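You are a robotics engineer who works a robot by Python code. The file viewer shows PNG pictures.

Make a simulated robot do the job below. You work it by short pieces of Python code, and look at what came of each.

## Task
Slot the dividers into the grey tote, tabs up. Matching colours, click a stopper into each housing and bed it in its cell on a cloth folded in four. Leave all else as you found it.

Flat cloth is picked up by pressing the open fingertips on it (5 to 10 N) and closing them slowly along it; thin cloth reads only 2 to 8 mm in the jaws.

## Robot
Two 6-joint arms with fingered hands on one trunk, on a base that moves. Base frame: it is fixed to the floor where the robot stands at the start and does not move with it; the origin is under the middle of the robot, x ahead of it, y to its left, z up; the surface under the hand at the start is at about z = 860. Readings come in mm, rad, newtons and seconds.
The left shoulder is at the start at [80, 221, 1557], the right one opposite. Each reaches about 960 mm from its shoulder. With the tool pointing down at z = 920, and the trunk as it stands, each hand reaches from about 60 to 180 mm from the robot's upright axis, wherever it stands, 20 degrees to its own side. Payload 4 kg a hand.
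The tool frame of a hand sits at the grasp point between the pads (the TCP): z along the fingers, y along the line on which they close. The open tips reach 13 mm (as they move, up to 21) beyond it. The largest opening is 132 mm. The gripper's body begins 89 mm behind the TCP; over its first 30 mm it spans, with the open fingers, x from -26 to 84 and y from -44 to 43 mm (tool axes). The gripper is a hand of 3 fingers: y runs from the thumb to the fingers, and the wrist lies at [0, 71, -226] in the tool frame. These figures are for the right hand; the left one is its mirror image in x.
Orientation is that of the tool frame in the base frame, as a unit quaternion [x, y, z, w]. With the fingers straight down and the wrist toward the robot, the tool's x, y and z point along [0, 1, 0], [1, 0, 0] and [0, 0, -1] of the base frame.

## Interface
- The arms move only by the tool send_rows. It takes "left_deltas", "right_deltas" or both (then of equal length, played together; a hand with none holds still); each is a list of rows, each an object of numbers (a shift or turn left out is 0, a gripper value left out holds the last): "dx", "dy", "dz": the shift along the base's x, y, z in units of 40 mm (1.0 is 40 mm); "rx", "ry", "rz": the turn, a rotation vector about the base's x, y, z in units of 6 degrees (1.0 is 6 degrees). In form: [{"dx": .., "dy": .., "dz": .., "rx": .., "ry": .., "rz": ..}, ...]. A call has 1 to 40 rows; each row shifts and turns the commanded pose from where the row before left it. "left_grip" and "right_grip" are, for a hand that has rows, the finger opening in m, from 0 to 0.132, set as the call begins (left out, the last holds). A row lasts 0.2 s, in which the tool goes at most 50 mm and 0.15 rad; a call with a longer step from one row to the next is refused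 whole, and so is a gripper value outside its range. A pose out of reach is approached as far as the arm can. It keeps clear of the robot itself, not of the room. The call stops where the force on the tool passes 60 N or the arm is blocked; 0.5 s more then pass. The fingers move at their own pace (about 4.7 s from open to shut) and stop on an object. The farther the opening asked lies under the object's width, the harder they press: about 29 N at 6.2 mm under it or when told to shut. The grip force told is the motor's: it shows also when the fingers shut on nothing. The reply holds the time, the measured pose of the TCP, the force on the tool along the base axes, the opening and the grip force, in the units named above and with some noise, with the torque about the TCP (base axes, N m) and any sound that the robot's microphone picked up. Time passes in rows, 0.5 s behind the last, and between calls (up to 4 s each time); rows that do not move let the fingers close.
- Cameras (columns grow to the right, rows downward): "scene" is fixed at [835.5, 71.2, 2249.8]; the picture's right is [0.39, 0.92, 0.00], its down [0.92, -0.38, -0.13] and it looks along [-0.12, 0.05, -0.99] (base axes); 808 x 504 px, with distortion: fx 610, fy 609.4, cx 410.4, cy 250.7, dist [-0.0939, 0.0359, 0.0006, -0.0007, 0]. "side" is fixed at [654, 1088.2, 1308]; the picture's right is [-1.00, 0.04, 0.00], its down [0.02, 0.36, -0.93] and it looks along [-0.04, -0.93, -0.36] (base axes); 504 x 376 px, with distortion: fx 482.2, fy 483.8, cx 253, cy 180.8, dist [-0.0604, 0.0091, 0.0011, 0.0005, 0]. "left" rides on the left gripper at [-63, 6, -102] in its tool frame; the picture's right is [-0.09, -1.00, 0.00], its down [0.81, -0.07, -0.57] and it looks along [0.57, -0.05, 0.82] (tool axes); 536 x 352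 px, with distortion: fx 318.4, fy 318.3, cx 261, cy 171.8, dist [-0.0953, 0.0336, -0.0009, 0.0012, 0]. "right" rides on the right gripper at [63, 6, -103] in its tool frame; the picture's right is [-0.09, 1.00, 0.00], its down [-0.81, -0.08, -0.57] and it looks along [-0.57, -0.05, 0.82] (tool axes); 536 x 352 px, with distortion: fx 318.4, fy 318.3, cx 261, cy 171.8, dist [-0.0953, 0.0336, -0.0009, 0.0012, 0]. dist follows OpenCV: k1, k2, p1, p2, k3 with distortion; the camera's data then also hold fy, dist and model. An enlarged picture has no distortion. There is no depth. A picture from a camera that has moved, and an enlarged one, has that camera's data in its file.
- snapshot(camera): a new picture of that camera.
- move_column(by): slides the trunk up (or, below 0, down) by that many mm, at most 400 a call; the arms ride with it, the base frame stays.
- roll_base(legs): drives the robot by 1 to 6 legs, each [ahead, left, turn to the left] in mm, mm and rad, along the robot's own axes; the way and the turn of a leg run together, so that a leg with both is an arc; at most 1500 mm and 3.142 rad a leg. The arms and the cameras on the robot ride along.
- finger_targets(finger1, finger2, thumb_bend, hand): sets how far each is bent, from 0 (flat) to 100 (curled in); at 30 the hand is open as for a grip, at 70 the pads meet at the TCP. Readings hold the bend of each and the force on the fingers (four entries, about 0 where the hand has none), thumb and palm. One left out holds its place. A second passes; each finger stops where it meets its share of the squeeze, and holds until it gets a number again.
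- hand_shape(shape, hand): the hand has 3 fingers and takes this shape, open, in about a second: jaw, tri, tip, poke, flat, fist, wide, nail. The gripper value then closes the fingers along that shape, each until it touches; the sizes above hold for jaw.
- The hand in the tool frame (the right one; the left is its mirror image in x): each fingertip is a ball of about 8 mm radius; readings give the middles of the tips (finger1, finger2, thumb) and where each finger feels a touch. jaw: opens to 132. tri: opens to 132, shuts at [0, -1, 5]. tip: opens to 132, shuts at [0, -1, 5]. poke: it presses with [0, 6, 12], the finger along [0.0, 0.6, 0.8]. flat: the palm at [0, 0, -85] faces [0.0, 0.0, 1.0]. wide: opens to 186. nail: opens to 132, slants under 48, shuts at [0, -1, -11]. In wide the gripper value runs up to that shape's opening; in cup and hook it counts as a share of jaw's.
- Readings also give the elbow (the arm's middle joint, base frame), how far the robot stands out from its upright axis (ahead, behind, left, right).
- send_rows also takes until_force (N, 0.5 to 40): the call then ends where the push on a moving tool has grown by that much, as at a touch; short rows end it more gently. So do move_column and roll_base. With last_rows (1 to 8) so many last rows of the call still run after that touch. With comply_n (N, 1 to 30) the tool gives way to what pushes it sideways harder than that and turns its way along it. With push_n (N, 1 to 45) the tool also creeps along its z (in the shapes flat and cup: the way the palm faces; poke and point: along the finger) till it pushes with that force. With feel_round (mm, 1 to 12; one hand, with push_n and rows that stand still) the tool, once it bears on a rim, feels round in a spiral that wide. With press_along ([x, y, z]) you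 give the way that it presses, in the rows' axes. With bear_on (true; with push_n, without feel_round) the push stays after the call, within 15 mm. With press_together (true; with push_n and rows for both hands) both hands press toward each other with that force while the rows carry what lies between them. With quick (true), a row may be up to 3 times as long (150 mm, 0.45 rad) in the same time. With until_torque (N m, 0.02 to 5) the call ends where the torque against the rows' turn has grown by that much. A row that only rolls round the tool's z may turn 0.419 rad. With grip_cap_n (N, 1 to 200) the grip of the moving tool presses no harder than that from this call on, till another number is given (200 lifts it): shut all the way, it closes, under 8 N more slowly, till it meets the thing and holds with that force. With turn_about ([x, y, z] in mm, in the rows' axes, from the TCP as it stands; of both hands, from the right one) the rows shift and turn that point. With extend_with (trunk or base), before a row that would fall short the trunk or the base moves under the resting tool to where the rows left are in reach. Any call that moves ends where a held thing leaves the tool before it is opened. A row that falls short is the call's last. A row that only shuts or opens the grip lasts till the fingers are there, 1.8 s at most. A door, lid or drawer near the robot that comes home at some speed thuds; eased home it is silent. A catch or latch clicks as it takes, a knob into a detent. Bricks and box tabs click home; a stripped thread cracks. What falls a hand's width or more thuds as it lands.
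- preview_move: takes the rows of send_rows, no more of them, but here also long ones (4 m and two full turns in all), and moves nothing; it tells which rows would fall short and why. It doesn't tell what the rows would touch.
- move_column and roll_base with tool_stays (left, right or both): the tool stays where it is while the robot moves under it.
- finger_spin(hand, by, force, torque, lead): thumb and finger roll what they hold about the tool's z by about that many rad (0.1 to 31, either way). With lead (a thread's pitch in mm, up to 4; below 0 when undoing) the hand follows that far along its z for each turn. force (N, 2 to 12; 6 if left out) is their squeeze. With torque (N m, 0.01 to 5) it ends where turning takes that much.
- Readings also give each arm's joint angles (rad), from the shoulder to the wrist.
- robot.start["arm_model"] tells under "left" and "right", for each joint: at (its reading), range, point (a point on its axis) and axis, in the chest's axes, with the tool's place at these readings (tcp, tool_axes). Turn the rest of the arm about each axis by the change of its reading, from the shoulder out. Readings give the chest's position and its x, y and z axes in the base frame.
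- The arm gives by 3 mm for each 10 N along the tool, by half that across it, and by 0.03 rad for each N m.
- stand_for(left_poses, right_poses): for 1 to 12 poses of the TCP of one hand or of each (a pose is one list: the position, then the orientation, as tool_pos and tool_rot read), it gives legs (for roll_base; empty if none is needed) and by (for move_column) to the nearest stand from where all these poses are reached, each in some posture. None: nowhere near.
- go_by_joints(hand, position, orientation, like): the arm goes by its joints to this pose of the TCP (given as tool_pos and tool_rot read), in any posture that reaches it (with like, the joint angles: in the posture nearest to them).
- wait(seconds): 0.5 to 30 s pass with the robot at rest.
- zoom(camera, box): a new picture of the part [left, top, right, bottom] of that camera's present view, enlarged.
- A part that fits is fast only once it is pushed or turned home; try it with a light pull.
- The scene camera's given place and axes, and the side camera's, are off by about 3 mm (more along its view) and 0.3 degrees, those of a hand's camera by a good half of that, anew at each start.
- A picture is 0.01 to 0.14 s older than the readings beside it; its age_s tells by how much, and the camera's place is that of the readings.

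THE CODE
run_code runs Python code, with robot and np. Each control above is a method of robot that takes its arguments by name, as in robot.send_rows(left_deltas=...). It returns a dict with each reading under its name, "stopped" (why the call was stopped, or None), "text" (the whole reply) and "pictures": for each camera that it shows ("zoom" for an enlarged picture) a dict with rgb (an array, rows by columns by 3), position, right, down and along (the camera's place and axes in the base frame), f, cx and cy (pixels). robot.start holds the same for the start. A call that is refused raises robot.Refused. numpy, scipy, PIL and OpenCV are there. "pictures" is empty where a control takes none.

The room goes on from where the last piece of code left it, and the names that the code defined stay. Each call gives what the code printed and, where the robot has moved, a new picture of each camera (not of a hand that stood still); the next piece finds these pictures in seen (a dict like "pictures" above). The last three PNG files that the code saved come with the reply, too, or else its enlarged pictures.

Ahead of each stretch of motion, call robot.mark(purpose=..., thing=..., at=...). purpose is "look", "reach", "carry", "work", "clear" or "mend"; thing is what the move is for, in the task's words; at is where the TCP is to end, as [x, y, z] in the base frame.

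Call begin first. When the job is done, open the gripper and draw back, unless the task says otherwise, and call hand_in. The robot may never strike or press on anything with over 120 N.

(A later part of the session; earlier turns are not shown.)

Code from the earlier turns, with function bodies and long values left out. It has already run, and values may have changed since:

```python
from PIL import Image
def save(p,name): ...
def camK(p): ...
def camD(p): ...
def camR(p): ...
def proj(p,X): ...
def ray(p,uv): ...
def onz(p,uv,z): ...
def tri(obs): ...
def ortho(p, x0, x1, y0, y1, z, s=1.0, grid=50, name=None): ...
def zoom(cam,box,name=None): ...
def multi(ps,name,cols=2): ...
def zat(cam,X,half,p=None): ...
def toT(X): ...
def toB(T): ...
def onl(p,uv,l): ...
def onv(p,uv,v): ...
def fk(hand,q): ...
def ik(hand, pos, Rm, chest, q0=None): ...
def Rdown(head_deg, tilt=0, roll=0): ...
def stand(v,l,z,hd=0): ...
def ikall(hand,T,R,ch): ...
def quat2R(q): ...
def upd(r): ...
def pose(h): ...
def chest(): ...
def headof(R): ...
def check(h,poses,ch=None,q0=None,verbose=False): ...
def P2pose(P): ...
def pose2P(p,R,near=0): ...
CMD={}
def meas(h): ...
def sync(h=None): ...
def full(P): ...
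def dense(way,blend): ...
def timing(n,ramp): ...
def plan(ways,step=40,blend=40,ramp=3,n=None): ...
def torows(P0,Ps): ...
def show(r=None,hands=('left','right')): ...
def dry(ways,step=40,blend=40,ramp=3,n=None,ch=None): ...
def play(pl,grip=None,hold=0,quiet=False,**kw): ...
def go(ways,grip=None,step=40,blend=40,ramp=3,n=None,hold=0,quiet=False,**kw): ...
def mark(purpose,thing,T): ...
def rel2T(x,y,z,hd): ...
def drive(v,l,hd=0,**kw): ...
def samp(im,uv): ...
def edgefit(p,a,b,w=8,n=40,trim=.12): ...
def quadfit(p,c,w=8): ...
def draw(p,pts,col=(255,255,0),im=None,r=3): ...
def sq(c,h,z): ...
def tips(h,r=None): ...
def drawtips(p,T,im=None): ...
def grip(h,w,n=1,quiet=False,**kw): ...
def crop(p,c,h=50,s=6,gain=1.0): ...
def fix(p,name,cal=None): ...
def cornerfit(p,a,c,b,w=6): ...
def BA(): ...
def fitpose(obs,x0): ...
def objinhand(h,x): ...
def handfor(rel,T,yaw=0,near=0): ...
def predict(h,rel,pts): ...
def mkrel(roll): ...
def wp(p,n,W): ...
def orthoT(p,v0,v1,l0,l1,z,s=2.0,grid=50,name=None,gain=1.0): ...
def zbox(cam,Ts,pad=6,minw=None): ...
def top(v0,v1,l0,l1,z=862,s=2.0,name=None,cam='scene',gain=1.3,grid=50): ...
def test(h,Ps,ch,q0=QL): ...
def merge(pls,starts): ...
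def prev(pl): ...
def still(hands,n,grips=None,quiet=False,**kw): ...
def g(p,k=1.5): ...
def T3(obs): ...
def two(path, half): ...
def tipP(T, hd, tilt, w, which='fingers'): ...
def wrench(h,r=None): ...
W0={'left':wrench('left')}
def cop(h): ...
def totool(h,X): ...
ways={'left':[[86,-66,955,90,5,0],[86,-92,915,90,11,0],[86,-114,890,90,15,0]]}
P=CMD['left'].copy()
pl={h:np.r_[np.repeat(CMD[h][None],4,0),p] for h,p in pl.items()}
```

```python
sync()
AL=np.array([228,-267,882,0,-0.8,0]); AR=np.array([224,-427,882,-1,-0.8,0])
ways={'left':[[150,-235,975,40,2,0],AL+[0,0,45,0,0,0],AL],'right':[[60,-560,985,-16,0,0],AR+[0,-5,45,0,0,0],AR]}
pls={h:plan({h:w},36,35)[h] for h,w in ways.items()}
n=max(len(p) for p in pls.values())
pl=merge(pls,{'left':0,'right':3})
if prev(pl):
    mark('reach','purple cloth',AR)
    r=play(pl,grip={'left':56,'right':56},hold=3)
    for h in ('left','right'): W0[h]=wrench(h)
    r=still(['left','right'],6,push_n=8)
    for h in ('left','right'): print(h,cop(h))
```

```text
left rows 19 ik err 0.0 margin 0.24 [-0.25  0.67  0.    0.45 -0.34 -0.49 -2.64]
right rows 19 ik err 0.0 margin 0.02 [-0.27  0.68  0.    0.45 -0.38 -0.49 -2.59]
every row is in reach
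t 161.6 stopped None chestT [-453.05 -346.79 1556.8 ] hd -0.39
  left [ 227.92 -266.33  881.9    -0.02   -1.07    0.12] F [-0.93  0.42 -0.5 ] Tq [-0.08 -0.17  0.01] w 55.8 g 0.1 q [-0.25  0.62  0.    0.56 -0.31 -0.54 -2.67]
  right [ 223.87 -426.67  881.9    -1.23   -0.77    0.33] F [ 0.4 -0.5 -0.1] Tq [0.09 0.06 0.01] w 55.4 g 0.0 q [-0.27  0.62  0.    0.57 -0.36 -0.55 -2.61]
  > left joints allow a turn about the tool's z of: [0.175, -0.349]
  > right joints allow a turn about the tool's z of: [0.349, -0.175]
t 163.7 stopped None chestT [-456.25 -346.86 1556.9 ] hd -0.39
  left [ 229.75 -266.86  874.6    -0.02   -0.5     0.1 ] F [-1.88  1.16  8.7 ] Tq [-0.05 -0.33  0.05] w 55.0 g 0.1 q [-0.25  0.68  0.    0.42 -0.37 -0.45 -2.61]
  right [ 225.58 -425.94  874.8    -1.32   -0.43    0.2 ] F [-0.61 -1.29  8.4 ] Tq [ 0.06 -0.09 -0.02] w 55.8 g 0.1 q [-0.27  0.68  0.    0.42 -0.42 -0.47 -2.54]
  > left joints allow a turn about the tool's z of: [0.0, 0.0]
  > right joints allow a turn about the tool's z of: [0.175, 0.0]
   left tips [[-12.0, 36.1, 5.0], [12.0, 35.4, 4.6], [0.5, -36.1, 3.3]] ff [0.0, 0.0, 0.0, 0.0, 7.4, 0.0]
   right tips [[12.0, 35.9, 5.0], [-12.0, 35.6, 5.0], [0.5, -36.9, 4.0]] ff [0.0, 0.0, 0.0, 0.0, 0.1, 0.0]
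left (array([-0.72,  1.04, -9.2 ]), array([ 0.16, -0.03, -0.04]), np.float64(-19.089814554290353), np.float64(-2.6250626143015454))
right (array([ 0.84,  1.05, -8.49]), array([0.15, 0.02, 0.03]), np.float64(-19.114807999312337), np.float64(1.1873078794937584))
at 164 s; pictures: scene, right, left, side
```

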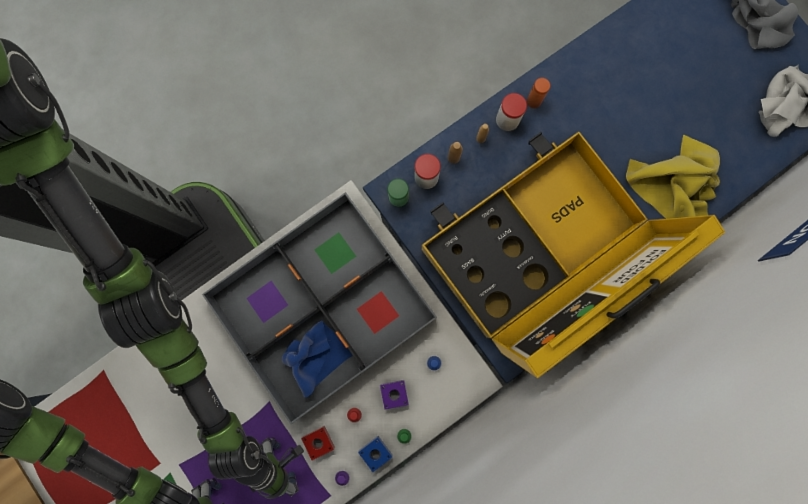

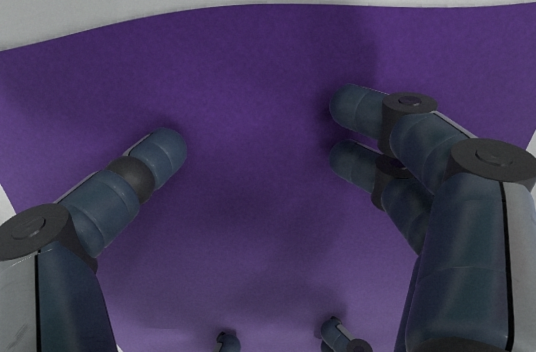

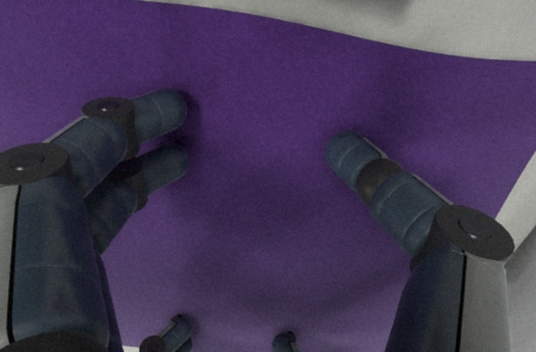

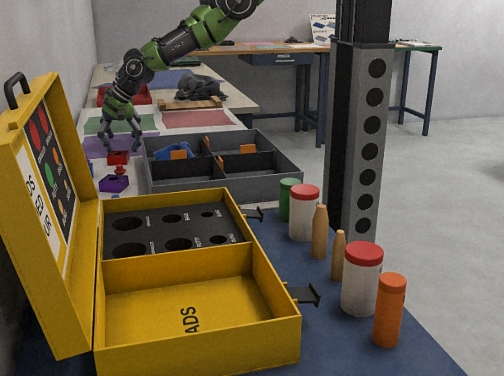

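```python
mark('work','purple cloth',CMD['right'])
pl={h:np.array([CMD[h]+[0,0,0,0,.5,0]]*14) for h in ('left','right')}
r=play(pl,grip={'left':0,'right':0},push_n=8,grip_cap_n=25)
for h in ('left','right'): print(h,cop(h),r[h+'_fingertips'])
zoom('side',[75,105,175,180],'b.png');
```

```text
t 167.2 stopped None chestT [-455.79 -346.66 1556.8 ] hd -0.39
  left [ 230.04 -268.27  875.5    -0.02   -0.27    0.21] F [ 0.11 -1.26  7.9 ] Tq [-0.03 -0.14  0.01] w 0.0 g 22.7 q [-0.25  0.67  0.    0.44 -0.37 -0.46 -2.61]
  right [ 225.91 -425.4   875.1    -0.91   -0.11    0.23] F [0.24 1.9  7.5 ] Tq [-0.01 -0.01  0.01] w 0.0 g 25.0 q [-0.27  0.67  0.    0.45 -0.41 -0.47 -2.56]
  > left joints allow a turn about the tool's z of: [0.0, -0.175]
  > right joints allow a turn about the tool's z of: [0.175, 0.0]
left (array([ 1.71, -1.  , -8.41]), array([-0.03, -0.05, -0.  ]), np.float64(5.07669108458877), np.float64(-8.38074117326184)) [[-11.0, 6.6, 6.3], [11.8, 4.5, 6.1], [0.1, -9.7, 3.7]]
right (array([-2.36,  0.21, -7.61]), array([0.07, 0.1 , 0.  ]), np.float64(-9.73214287712873), np.float64(16.780725265467453)) [[12.1, 3.3, 5.2], [-12.2, 3.0, 4.1], [0.5, -9.5, 3.5]]
at 167 s; pictures: scene, right, left, side, b.png
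```

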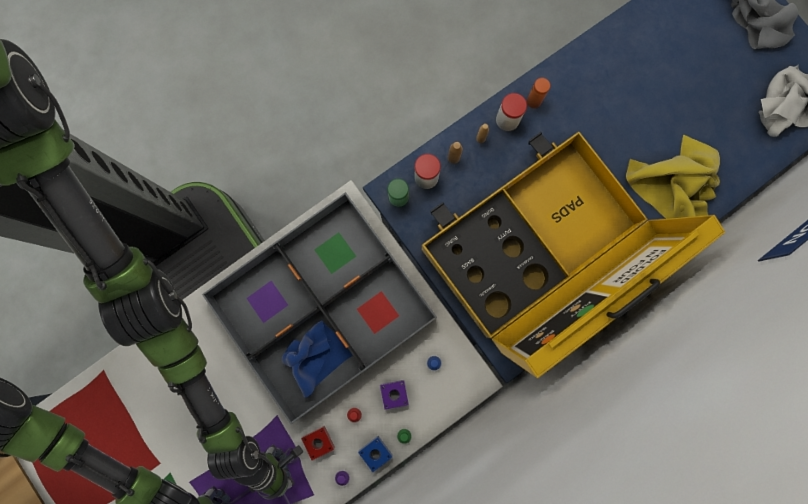

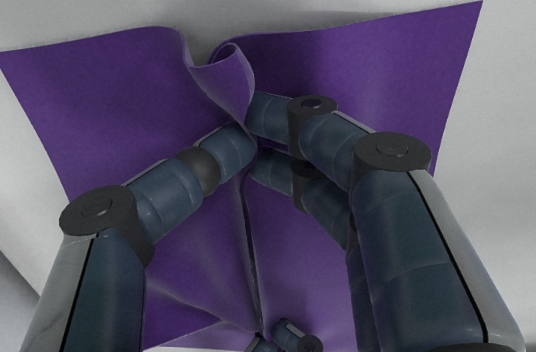

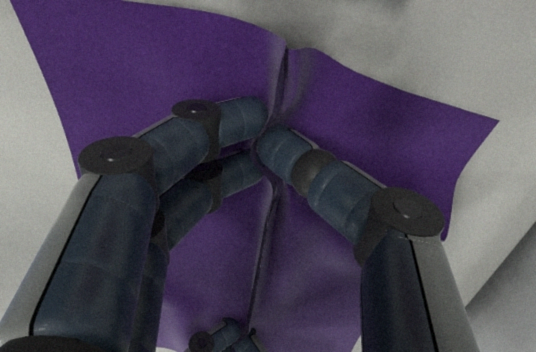

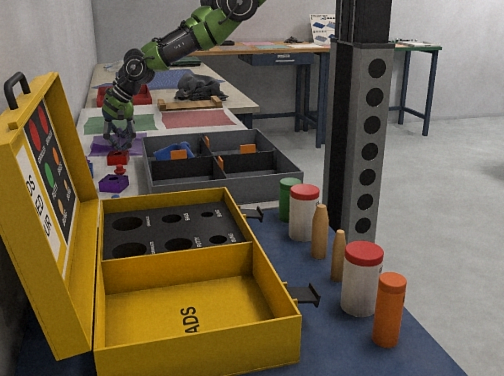

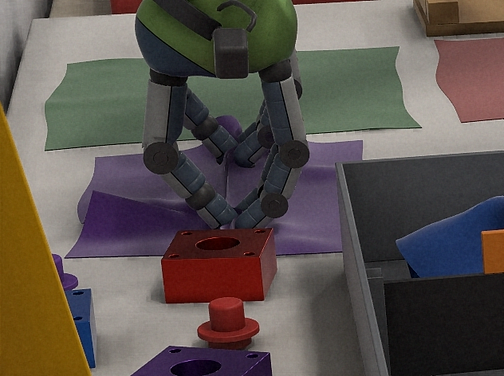

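```python
a=zoom('left',[190,20,370,200]); b=zoom('right',[160,10,340,190]); c=zoom('left',[170,200,370,352]); d=zoom('right',[170,200,370,352])
multi([g(a,2.6),g(b,1.8),g(c,2.2),g(d,1.7)],'a.png')
```

```text
at 167 s; pictures: a.png
```

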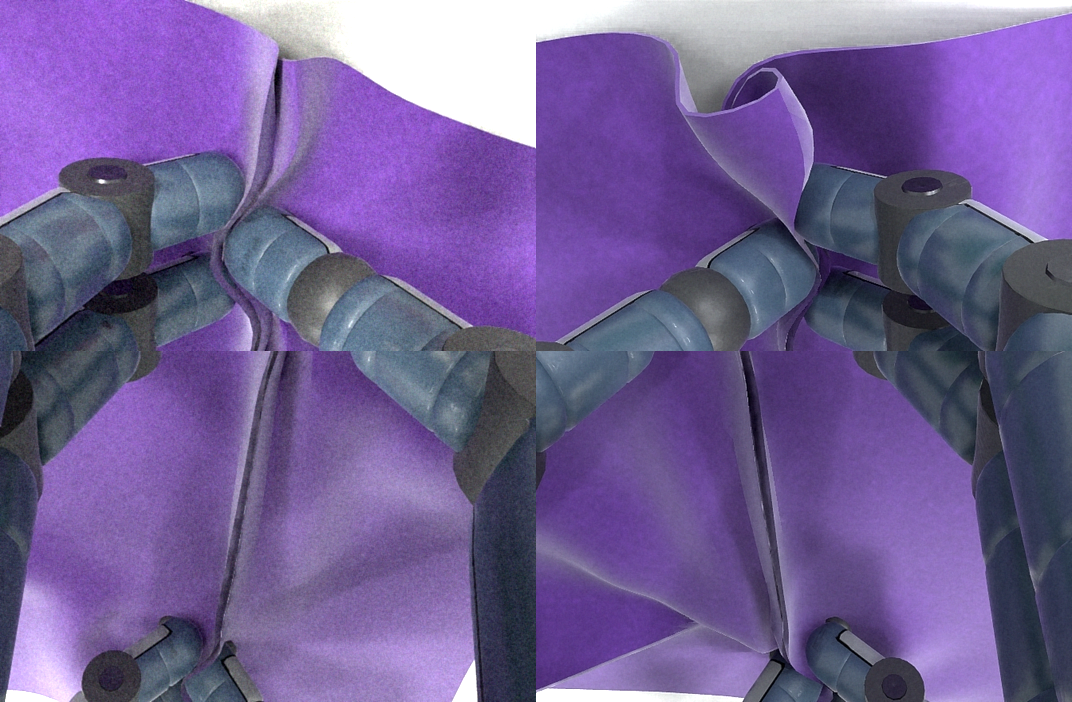

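```python
r=go({'left':[[226,-267,900,0,0,0],[205,-267,950,0,0,0],[185,-267,995,0,2,0]],'right':[[222,-427,900,-1,0,0],[203,-427,950,-1,0,0],[185,-427,995,0,2,0]]},step=14,ramp=3,hold=2)
zoom('side',[85,80,195,162],'b.png')
sync()
```

```text
t 170.8 stopped None chestT [-453.77 -346.83 1556.8 ] hd -0.39
  left [ 182.53 -267.56  991.3    -0.49    1.77    0.2 ] F [-1.08 -7.66 -1.1 ] Tq [ 0.03 -0.22 -0.05] w 0.0 g 24.5 q [-0.28  0.32  0.    1.37 -0.22 -0.99 -2.81]
  right [ 182.23 -425.49  991.5    -0.18    1.93   -0.51] F [0.31 7.43 0.4 ] Tq [0.04 0.04 0.04] w 0.0 g 24.2 q [-0.29  0.33  0.    1.36 -0.22 -0.98 -2.79]
  > left joints allow a turn about the tool's z of: [0.0, -3.316]
  > right joints allow a turn about the tool's z of: [2.618, 0.0]
at 172 s; pictures: scene, right, left, side, b.png
```

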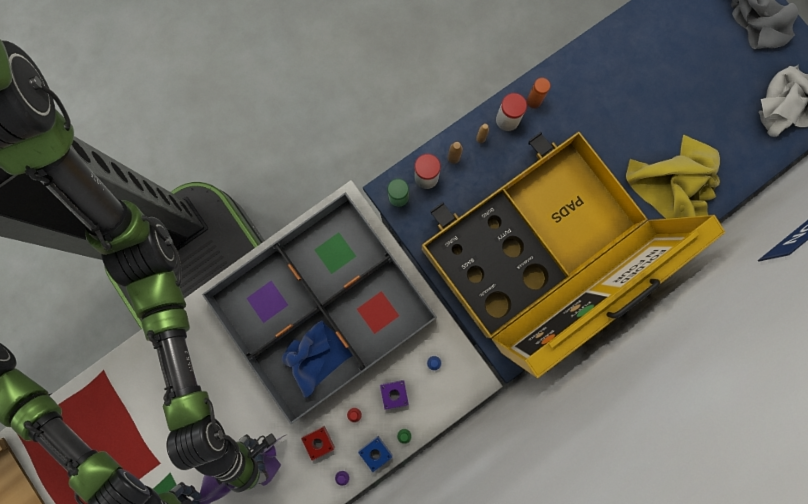

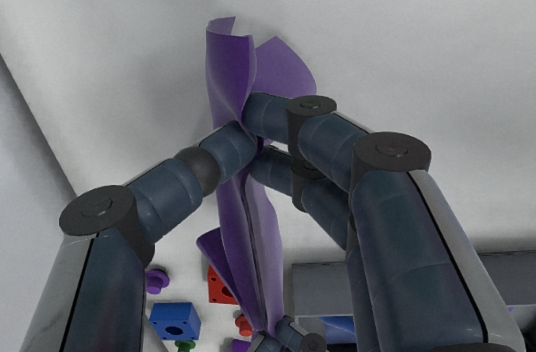

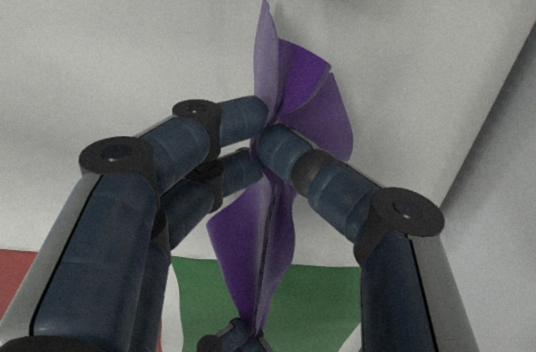

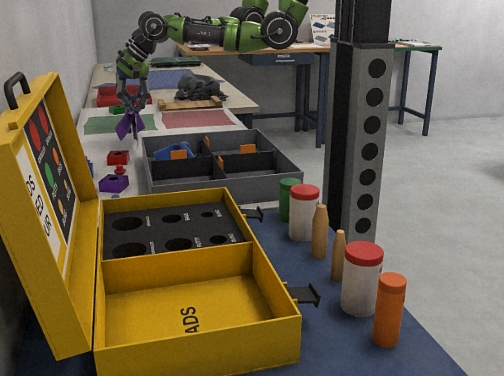

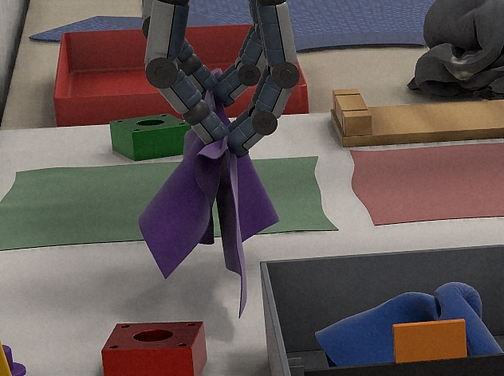

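```python
ways=two([[160,-347,980,0,16],[122,-347,948,-2,23],[75,-347,908,-5,27],[40,-347,890,-7,28],[22,-347,889,-8,28]],77)
pl=plan(ways,step=14,blend=20,ramp=2)
if prev(pl):
    mark('work','purple cloth',ways['right'][-1])
    r=play(pl)
    top(-100,240,-520,-170,s=2.5,name='c.png')
```

```text
left rows 21 ik err 0.0 margin 0.19 [-0.45 -0.23  0.    1.53 -1.17 -0.32 -1.87]
right rows 21 ik err 0.0 margin 0.22 [-0.66 -0.2   0.    1.5  -1.29 -0.75 -1.58]
every row is in reach
t 176.3 stopped None chestT [-456.64 -346.77 1556.8 ] hd -0.39
  left [  31.96 -270.01  888.8    -7.59   28.04   -0.09] F [-0.86 -4.52  0.4 ] Tq [-0.01  0.02 -0.03] w 0.0 g 24.9 q [-0.46 -0.23  0.    1.53 -1.19 -0.34 -1.84]
  right [  11.94 -424.43  890.5    -7.8    27.93    0.1 ] F [-0.39  5.74  1.  ] Tq [-0.13 -0.02 -0.05] w 0.0 g 24.7 q [-0.65 -0.21  0.    1.52 -1.29 -0.74 -1.59]
  > left joints allow a turn about the tool's z of: [0.0, -5.76]
  > right joints allow a turn about the tool's z of: [5.236, -0.524]
at 178 s; pictures: scene, right, left, side, c.png
```

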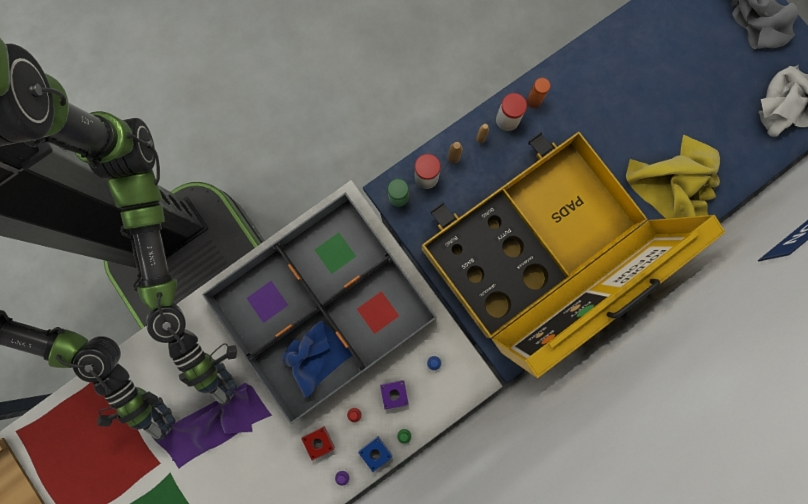

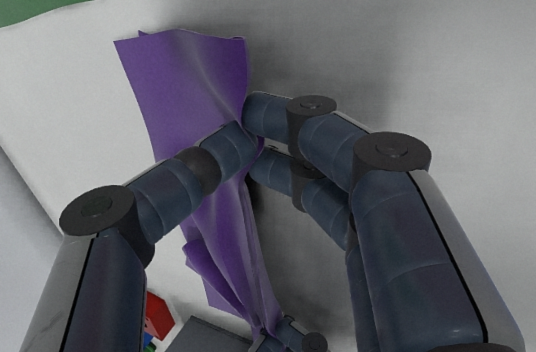

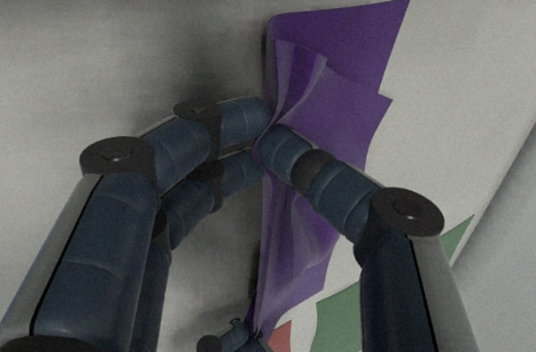

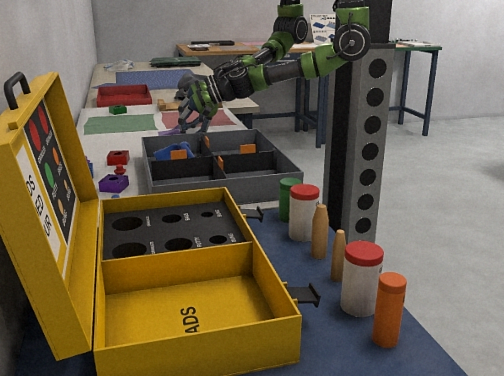

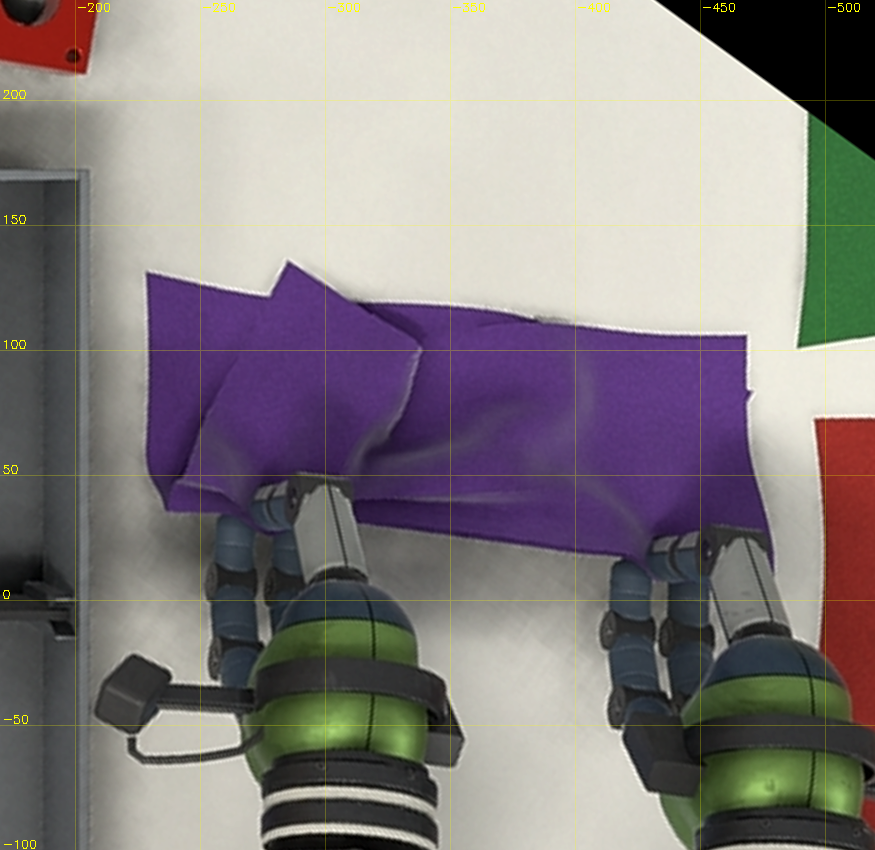

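```python
ways=two([[-8,-351,891,-8,28],[-28,-354,908,-8,24],[-28,-354,935,-6,18]],78)
pl=plan(ways,step=14,blend=20,ramp=2)
pl={h:np.r_[np.repeat(CMD[h][None],3,0),p] for h,p in pl.items()}
if prev(pl):
    mark('clear','purple cloth',ways['right'][-1])
    r=play(pl,grip={'left':22,'right':22})
    top(-100,240,-520,-170,s=2.5,name='c.png',gain=1.6)
    multi([g(robot.snapshot(camera='left')['pictures']['left'],2.2),g(robot.snapshot(camera='right')['pictures']['right'],1.6)],'a.png')
```

```text
left rows 12 ik err 0.0 margin 0.65 [-0.54 -0.31  0.    1.81 -0.64 -0.64 -2.35]
right rows 12 ik err 0.0 margin 0.75 [-0.63 -0.31  0.    1.81 -0.86 -0.84 -2.04]
every row is in reach
t 182.9 stopped None chestT [-456.85 -346.82 1556.8 ] hd -0.39
  left [ -19.64 -274.51  934.1    -5.81   18.36   -0.19] F [-0.98  0.64  0.3 ] Tq [-0.13 -0.1  -0.05] w 23.4 g 0.0 q [-0.55 -0.32  0.    1.82 -0.68 -0.64 -2.33]
  right [ -35.15 -434.2   935.1    -6.13   18.15    0.4 ] F [-0.98  1.05  0.7 ] Tq [-0.12 -0.13 -0.09] w 22.6 g 0.1 q [-0.63 -0.32  0.    1.82 -0.87 -0.85 -2.04]
  > left joints allow a turn about the tool's z of: [0.175, -2.269]
  > right joints allow a turn about the tool's z of: [1.92, -0.524]
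at 183 s; pictures: scene, right, left, side, c.png, a.png
```

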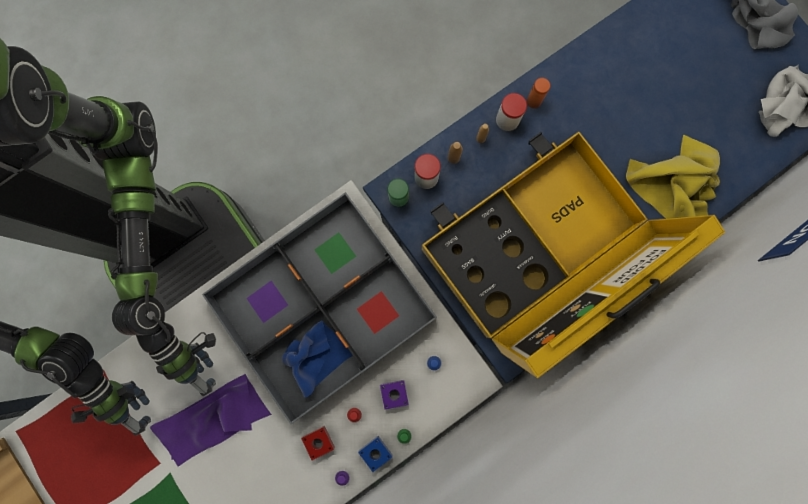

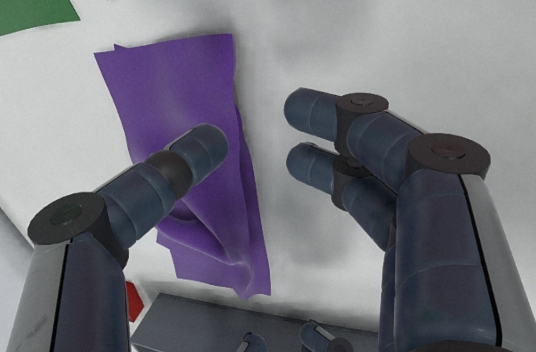

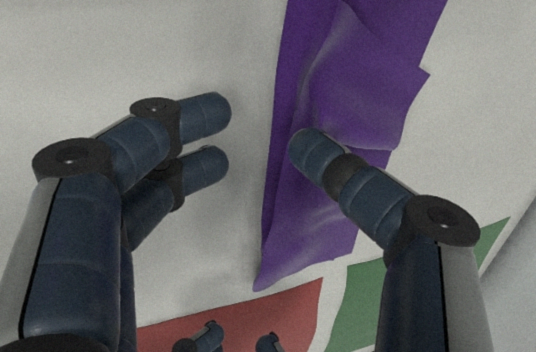

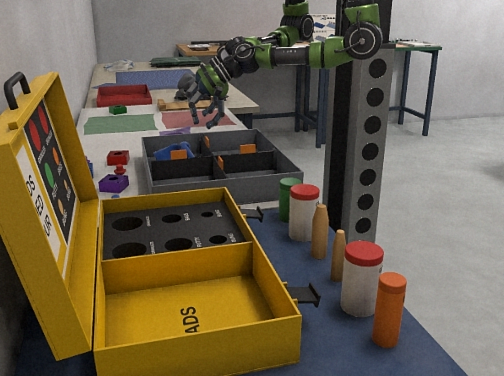

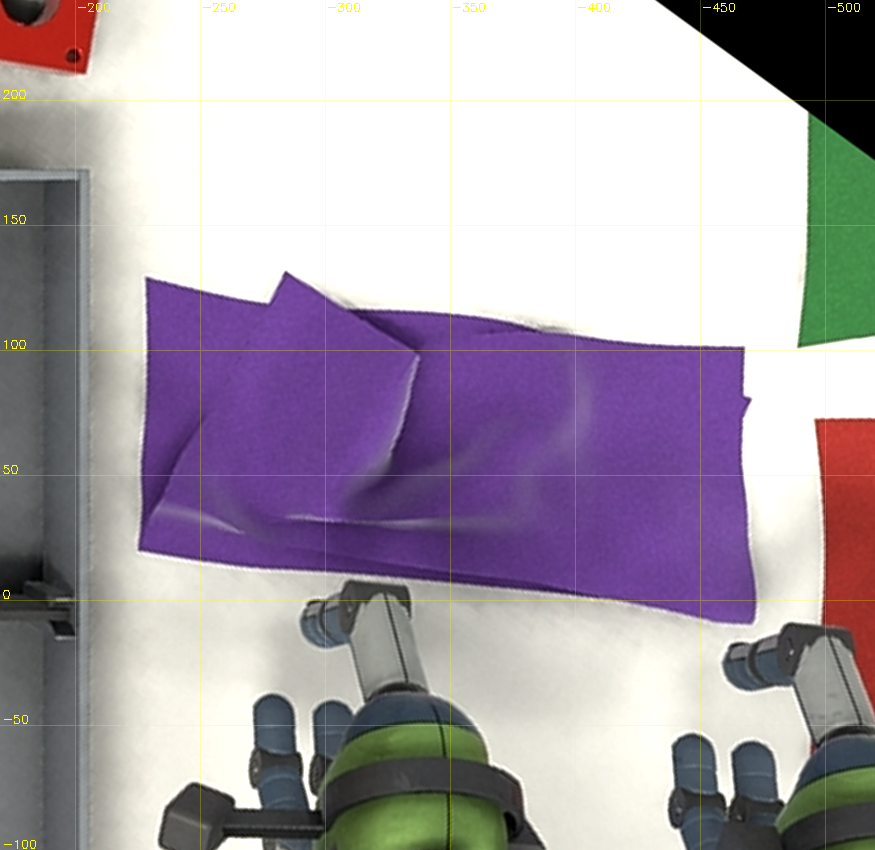

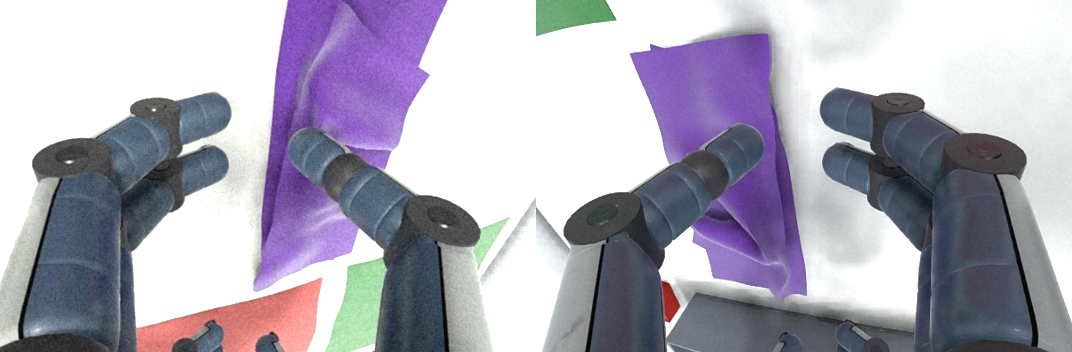

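```python
sync()
AL=tipP([106,-291,868],0,-18,23,'thumb'); BL=tipP([113,-244,868],0,-18,23,'thumb'); AR=tipP([62,-440,868],-6,18,23)
ways={'left':[AL+[-15,0,42,0,3,0],AL],'right':[AR+[-15,0,40,0,0,0],AR]}
pl=plan(ways,step=28,blend=25)
if prev(pl):
    mark('mend','purple cloth',BL)
    r=play(pl,quiet=True)
    r=still(['left','right'],6,push_n=4,press_along=[0,0,-1])
    BL[2]=CMD['left'][2]
    r=go({'left':[BL],'right':[CMD['right']]},step=6,ramp=2,push_n=4,press_along=[0,0,-1])
    top(-100,240,-520,-170,s=2.5,name='c.png',gain=1.3)
```

```text
left rows 12 ik err 0.0 margin 0.25 [-0.33  0.36  0.    1.03 -0.14 -1.03 -2.76]
right rows 12 ik err 0.0 margin 0.76 [-0.42 -0.03  0.    1.41 -0.83 -0.6  -2.11]
every row is in reach
t 187.7 stopped None chestT [-456.07 -347.01 1556.9 ] hd -0.39
  left [  89.01 -291.26  880.2    -0.08  -18.     -0.11] F [0.17 0.27 4.4 ] Tq [ 0.08 -0.18  0.03] w 22.2 g 0.0 q [-0.33  0.36  0.    1.03 -0.15 -1.02 -2.75]
  right [  78.44 -441.33  880.     -5.88   18.11   -0.14] F [-1.97  0.36  4.1 ] Tq [-0.07 -0.13 -0.04] w 21.8 g 0.1 q [-0.42 -0.04  0.    1.4  -0.85 -0.59 -2.09]
  > left joints allow a turn about the tool's z of: [0.175, -1.047]
  > right joints allow a turn about the tool's z of: [5.585, -0.175]
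   left tips [[-12.0, 18.8, 5.0], [11.8, 18.6, 4.3], [0.6, -19.4, 4.4]] ff [0.0, 0.0, 0.0, 0.0, 0.1, 0.0]
   right tips [[11.5, 17.5, 4.1], [-12.2, 17.5, 5.3], [-0.7, -20.2, 3.7]] ff [0.0, 0.0, 0.1, 0.1, 0.0, 0.1]
t 190.3 stopped None chestT [-456.14 -347.3  1556.9 ] hd -0.39
  left [  95.89 -245.92  881.4    -0.26  -17.93    0.01] F [-0.09 -3.88  5.6 ] Tq [ 0.11 -0.12 -0.06] w 22.6 g 0.0 q [-0.24  0.33  0.    1.07 -0.1  -1.03 -2.86]
  right [  78.77 -440.79  880.8    -5.88   18.11   -0.14] F [-1.12  2.22  4.4 ] Tq [-0.11 -0.12 -0.07] w 22.6 g 0.1 q [-0.42 -0.04  0.    1.41 -0.85 -0.59 -2.09]
  > left joints allow a turn about the tool's z of: [0.0, -1.222]
  > right joints allow a turn about the tool's z of: [5.585, -0.175]
at 190 s; pictures: scene, right, left, side, c.png
```

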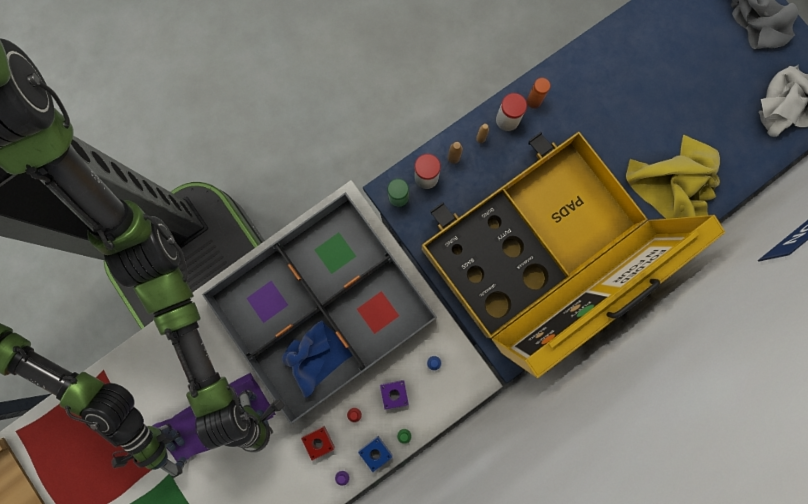

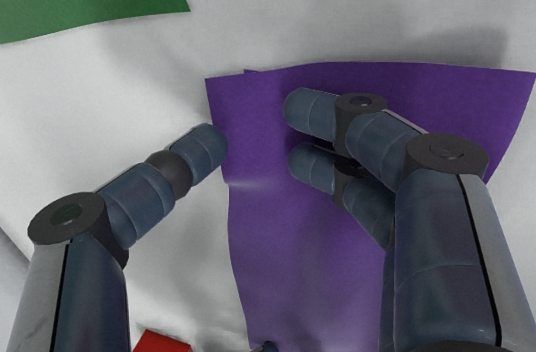

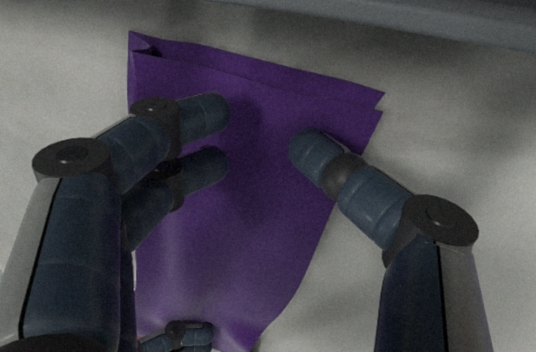

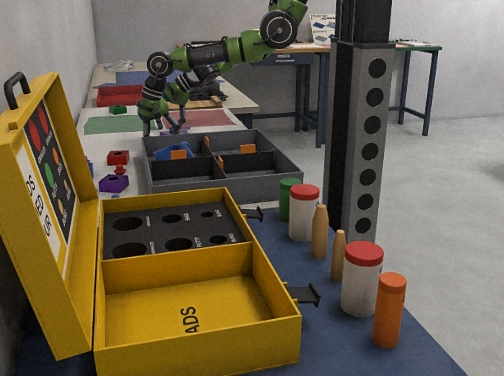

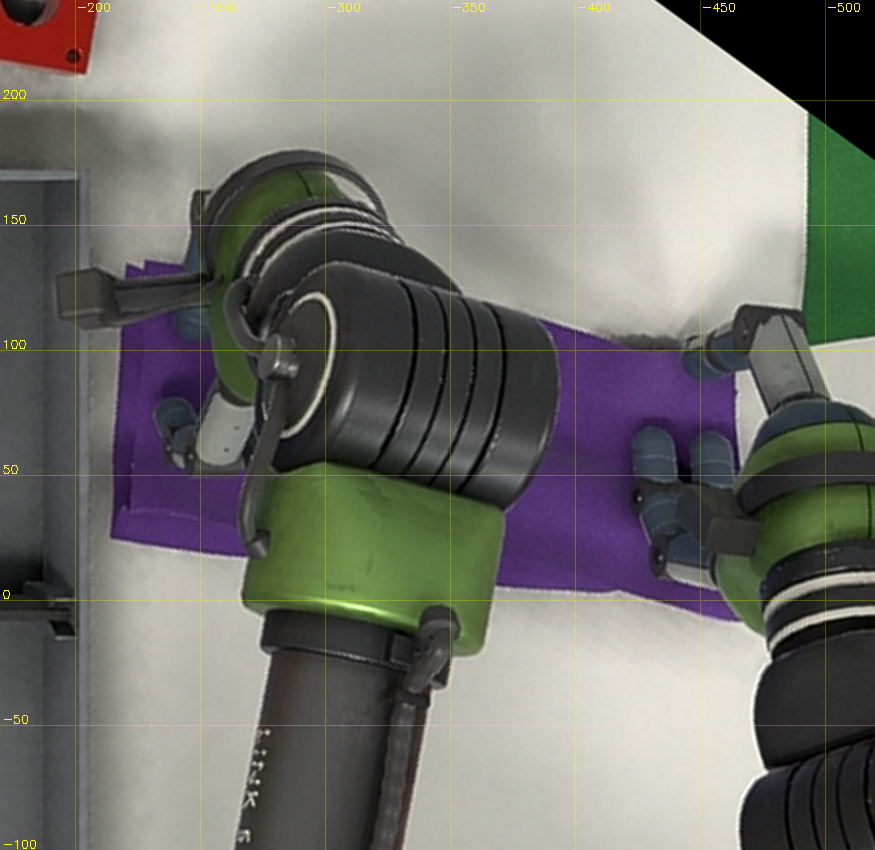

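```python
A=np.array([53,-341,882,82.5,-0.5,0])
ways={'left':[CMD['left']+[0,0,35,0,4,0],A+[0,0,42,0,0,0],A],'right':[CMD['right']+[0,0,40,0,0,0],[20,-580,985,-16,4,0],[-20,-660,1000,-28,0,0]]}
pls={h:plan({h:w},36,25)[h] for h,w in ways.items()}
pl=merge(pls,{'left':1})
if prev(pl):
    mark('reach','purple cloth',A)
    r=play(pl,grip={'left':42},hold=2)
    sync()
    W0['left']=wrench('left')
    r=still(['left'],6,push_n=8); print(cop('left'))
    top(-100,240,-520,-170,s=2.5,name='c.png',gain=1.3)
```

```text
left rows 20 ik err 0.0 margin 0.14 [-0.58  0.41  0.    0.9  -0.61 -1.65 -1.06]
right rows 20 ik err 0.0 margin 0.18 [ 0.18 -0.2   0.    2.   -0.21 -1.14 -2.82]
every row is in reach
t 196.4 stopped None chestT [-455.28 -348.01 1556.8 ] hd -0.39
  left [  52.74 -339.73  880.9    82.83   -1.01   -0.4 ] F [-0.93 -0.91  0.3 ] Tq [ 0.13 -0.13  0.01] w 41.7 g 0.1 q [-0.58  0.4   0.    0.93 -0.6  -1.66 -1.07]
  right [ -20.37 -661.13  998.2   -28.04   -0.14    0.18] F [-0.49  0.11  0.2 ] Tq [ 0.01 -0.08 -0.04] w 22.6 g 0.1 q [ 0.19 -0.21  0.    2.01 -0.21 -1.14 -2.83]
  > left joints allow a turn about the tool's z of: [1.745, -4.189]
  > right joints allow a turn about the tool's z of: [1.571, 0.0]
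t 197.8 stopped None chestT [-456.6  -347.91 1556.9 ] hd -0.39
  left [  53.3  -339.97  875.     82.83   -0.67   -0.27] F [-1.82 -0.29 10.2 ] Tq [ 0.35 -0.13  0.04] w 42.5 g 0.1 q [-0.58  0.42  0.    0.89 -0.6  -1.64 -1.05]
  > left joints allow a turn about the tool's z of: [1.745, -4.189]
   left tips [[-12.2, 29.0, 4.6], [11.5, 29.0, 5.2], [0.2, -29.7, 4.4]] ff [0.1, 0.1, 0.1, 0.0, 0.0, 0.0]
(array([-1.  , -0.39, -9.91]), array([ 0.21, -0.03, -0.03]), np.float64(-21.08640685554941), np.float64(-1.4359808215260152))
at 198 s; pictures: scene, right, left, side, c.png
```

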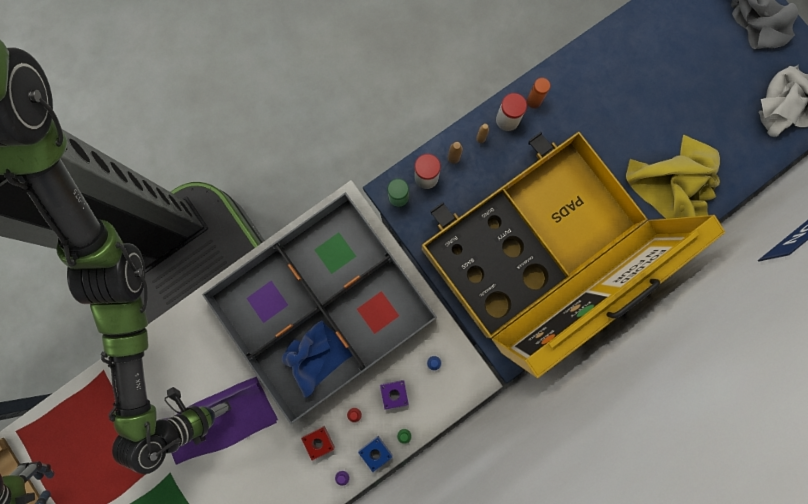

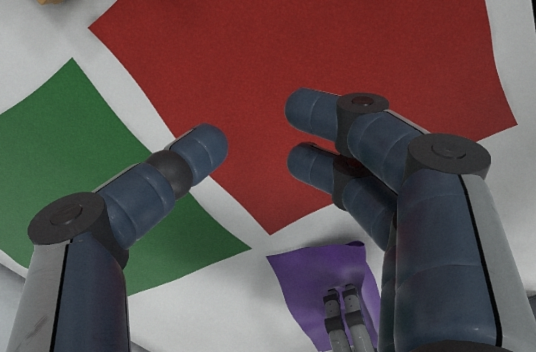

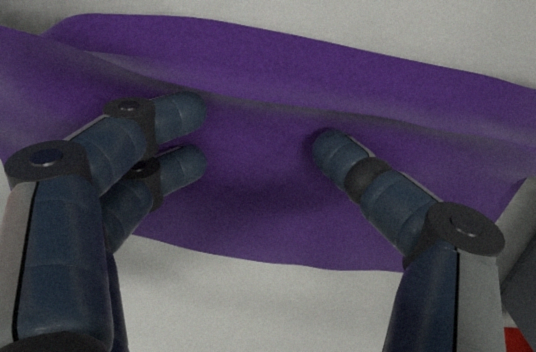

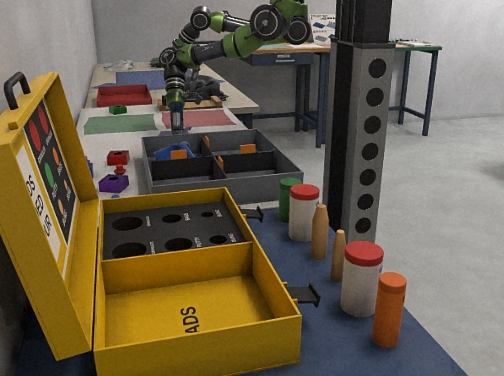

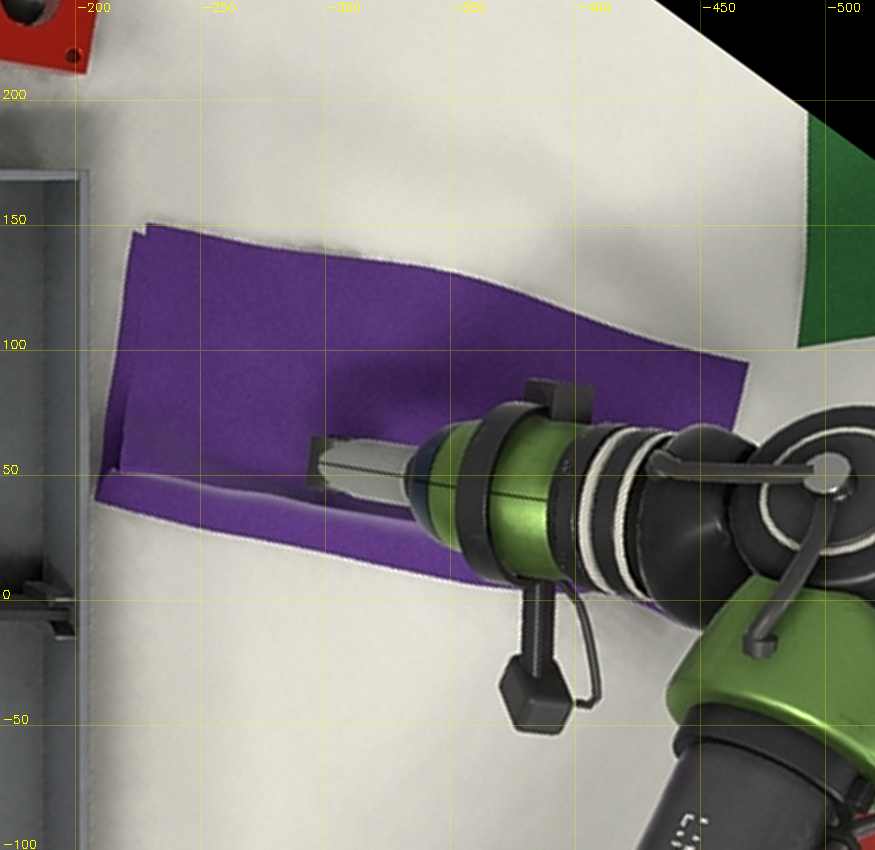

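```python
A=np.array([57,-337,879,77.5,0,0])
mark('reach','purple cloth',A)
r=go({'left':[CMD['left']+[0,0,12,0,0,0],A+[0,0,8,0,0,0],A+[0,0,2,0,0,0]]},step=8,ramp=1,blend=4,hold=2,quiet=True)
sync('left'); W0['left']=wrench('left')
r=still(['left'],5,push_n=8); print(cop('left'))
top(-100,240,-520,-170,s=2.5,name='c.png',gain=1.3);
```

```text
t 201.6 stopped None chestT [-456.38 -347.86 1556.8 ] hd -0.39
  left [  57.63 -337.7   875.     77.44   -0.12    0.23] F [-0.21  0.87  7.5 ] Tq [-0.01 -0.01 -0.01] w 41.3 g 0.0 q [-0.58  0.4   0.    0.91 -0.64 -1.59 -1.12]
  > left joints allow a turn about the tool's z of: [1.745, -4.363]
   left tips [[-12.0, 27.8, 5.2], [11.7, 27.6, 4.7], [-0.1, -30.0, 3.5]] ff [0.0, 0.0, 0.0, 0.0, 0.0, 0.1]
(array([ 0.04, -0.79, -7.9 ]), array([ 0.  , -0.06,  0.01]), np.float64(1.2062580737323338), np.float64(-7.661032578142635))
at 202 s; pictures: scene, left, side, c.png
```

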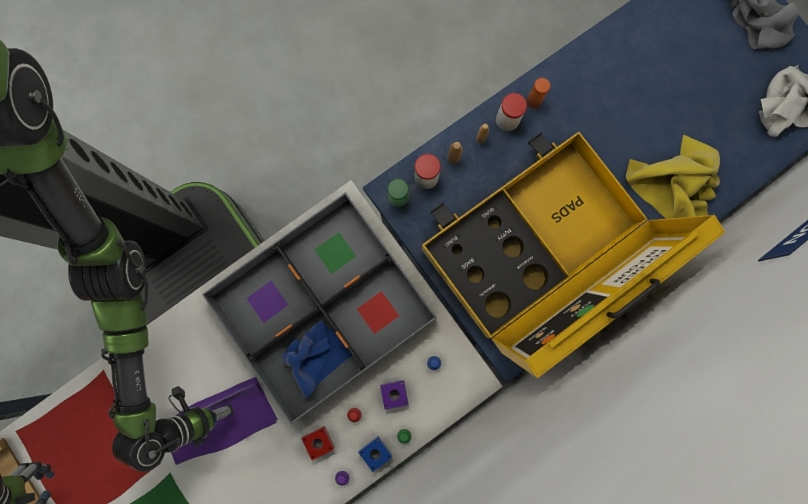

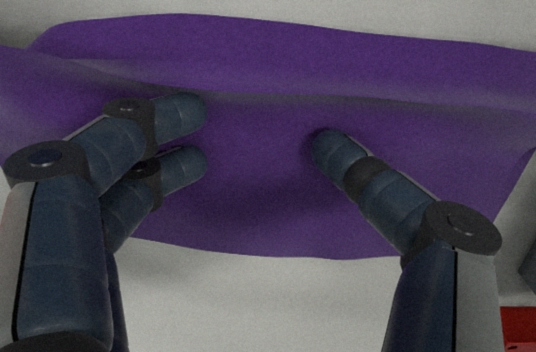

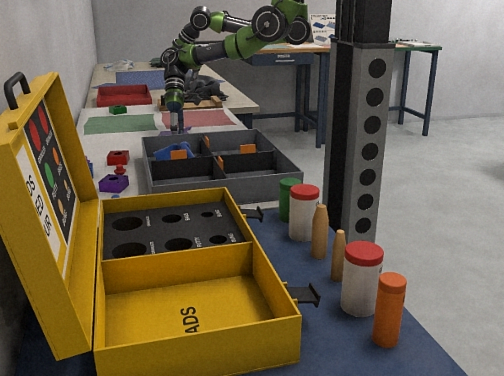

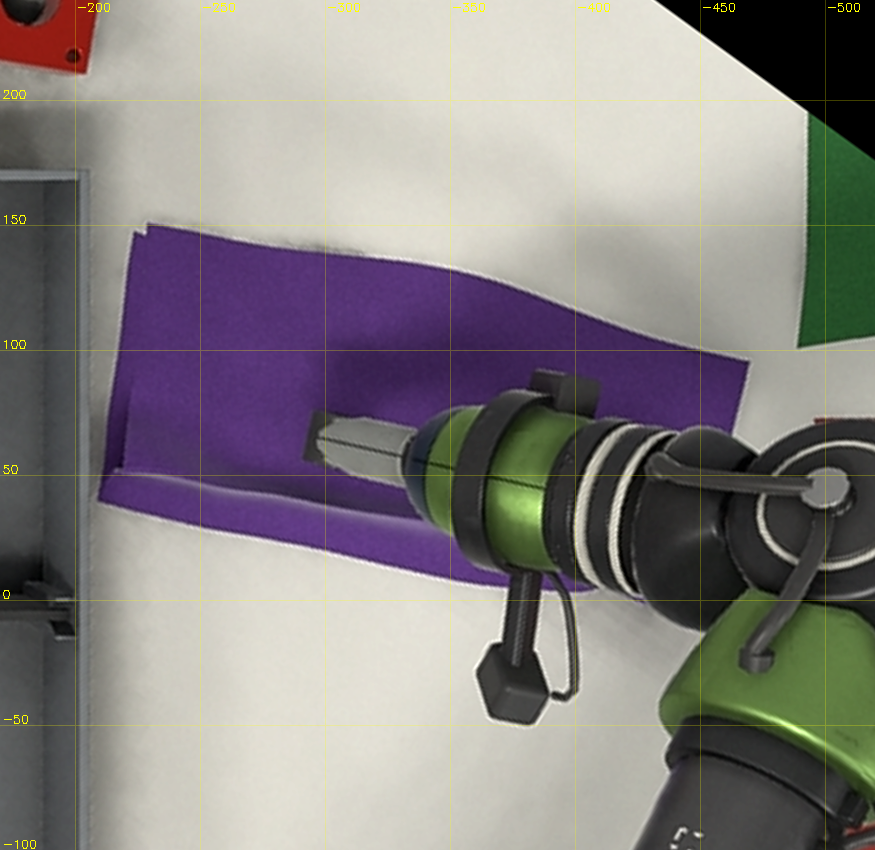

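```python
def pinch(hands,shift=0,n=11,w0=42,push=8):
    pl={}
    for h in hands:
        P=CMD[h]; d=np.array([np.cos(np.radians(P[3])),np.sin(np.radians(P[3])),0,0,0,0]); k=max(int(round(w0/5.6)),1)
        pl[h]=np.array([P+d*shift*min((i+1)/k,1) for i in range(n)])
    r=play(pl,grip={h:0 for h in hands},push_n=push,grip_cap_n=25)
    for h in hands: print(h,r[h+'_fingertips'])
    return r
mark('work','purple cloth',CMD['left'])
r=pinch(['left'],shift=19)
a=zoom('left',[60,0,460,352]); Image.fromarray(g(a,2.2)).save('a.png')
top(-100,240,-520,-170,s=2.5,name='c.png',gain=1.3);
```

```text
t 204.4 stopped None chestT [-456.33 -348.08 1556.8 ] hd -0.39
  left [  62.51 -320.05  874.7    77.44   -0.12    0.34] F [-0.66 -1.49  5.7 ] Tq [ 0.02 -0.12 -0.01] w 0.0 g 25.4 q [-0.55  0.38  0.    0.94 -0.65 -1.58 -1.15]
  > left joints allow a turn about the tool's z of: [1.571, -4.363]
left [[-12.8, 7.8, 4.7], [12.0, 7.9, 4.0], [0.9, -5.1, 3.2]]
at 204 s; pictures: scene, left, side, a.png, c.png
```

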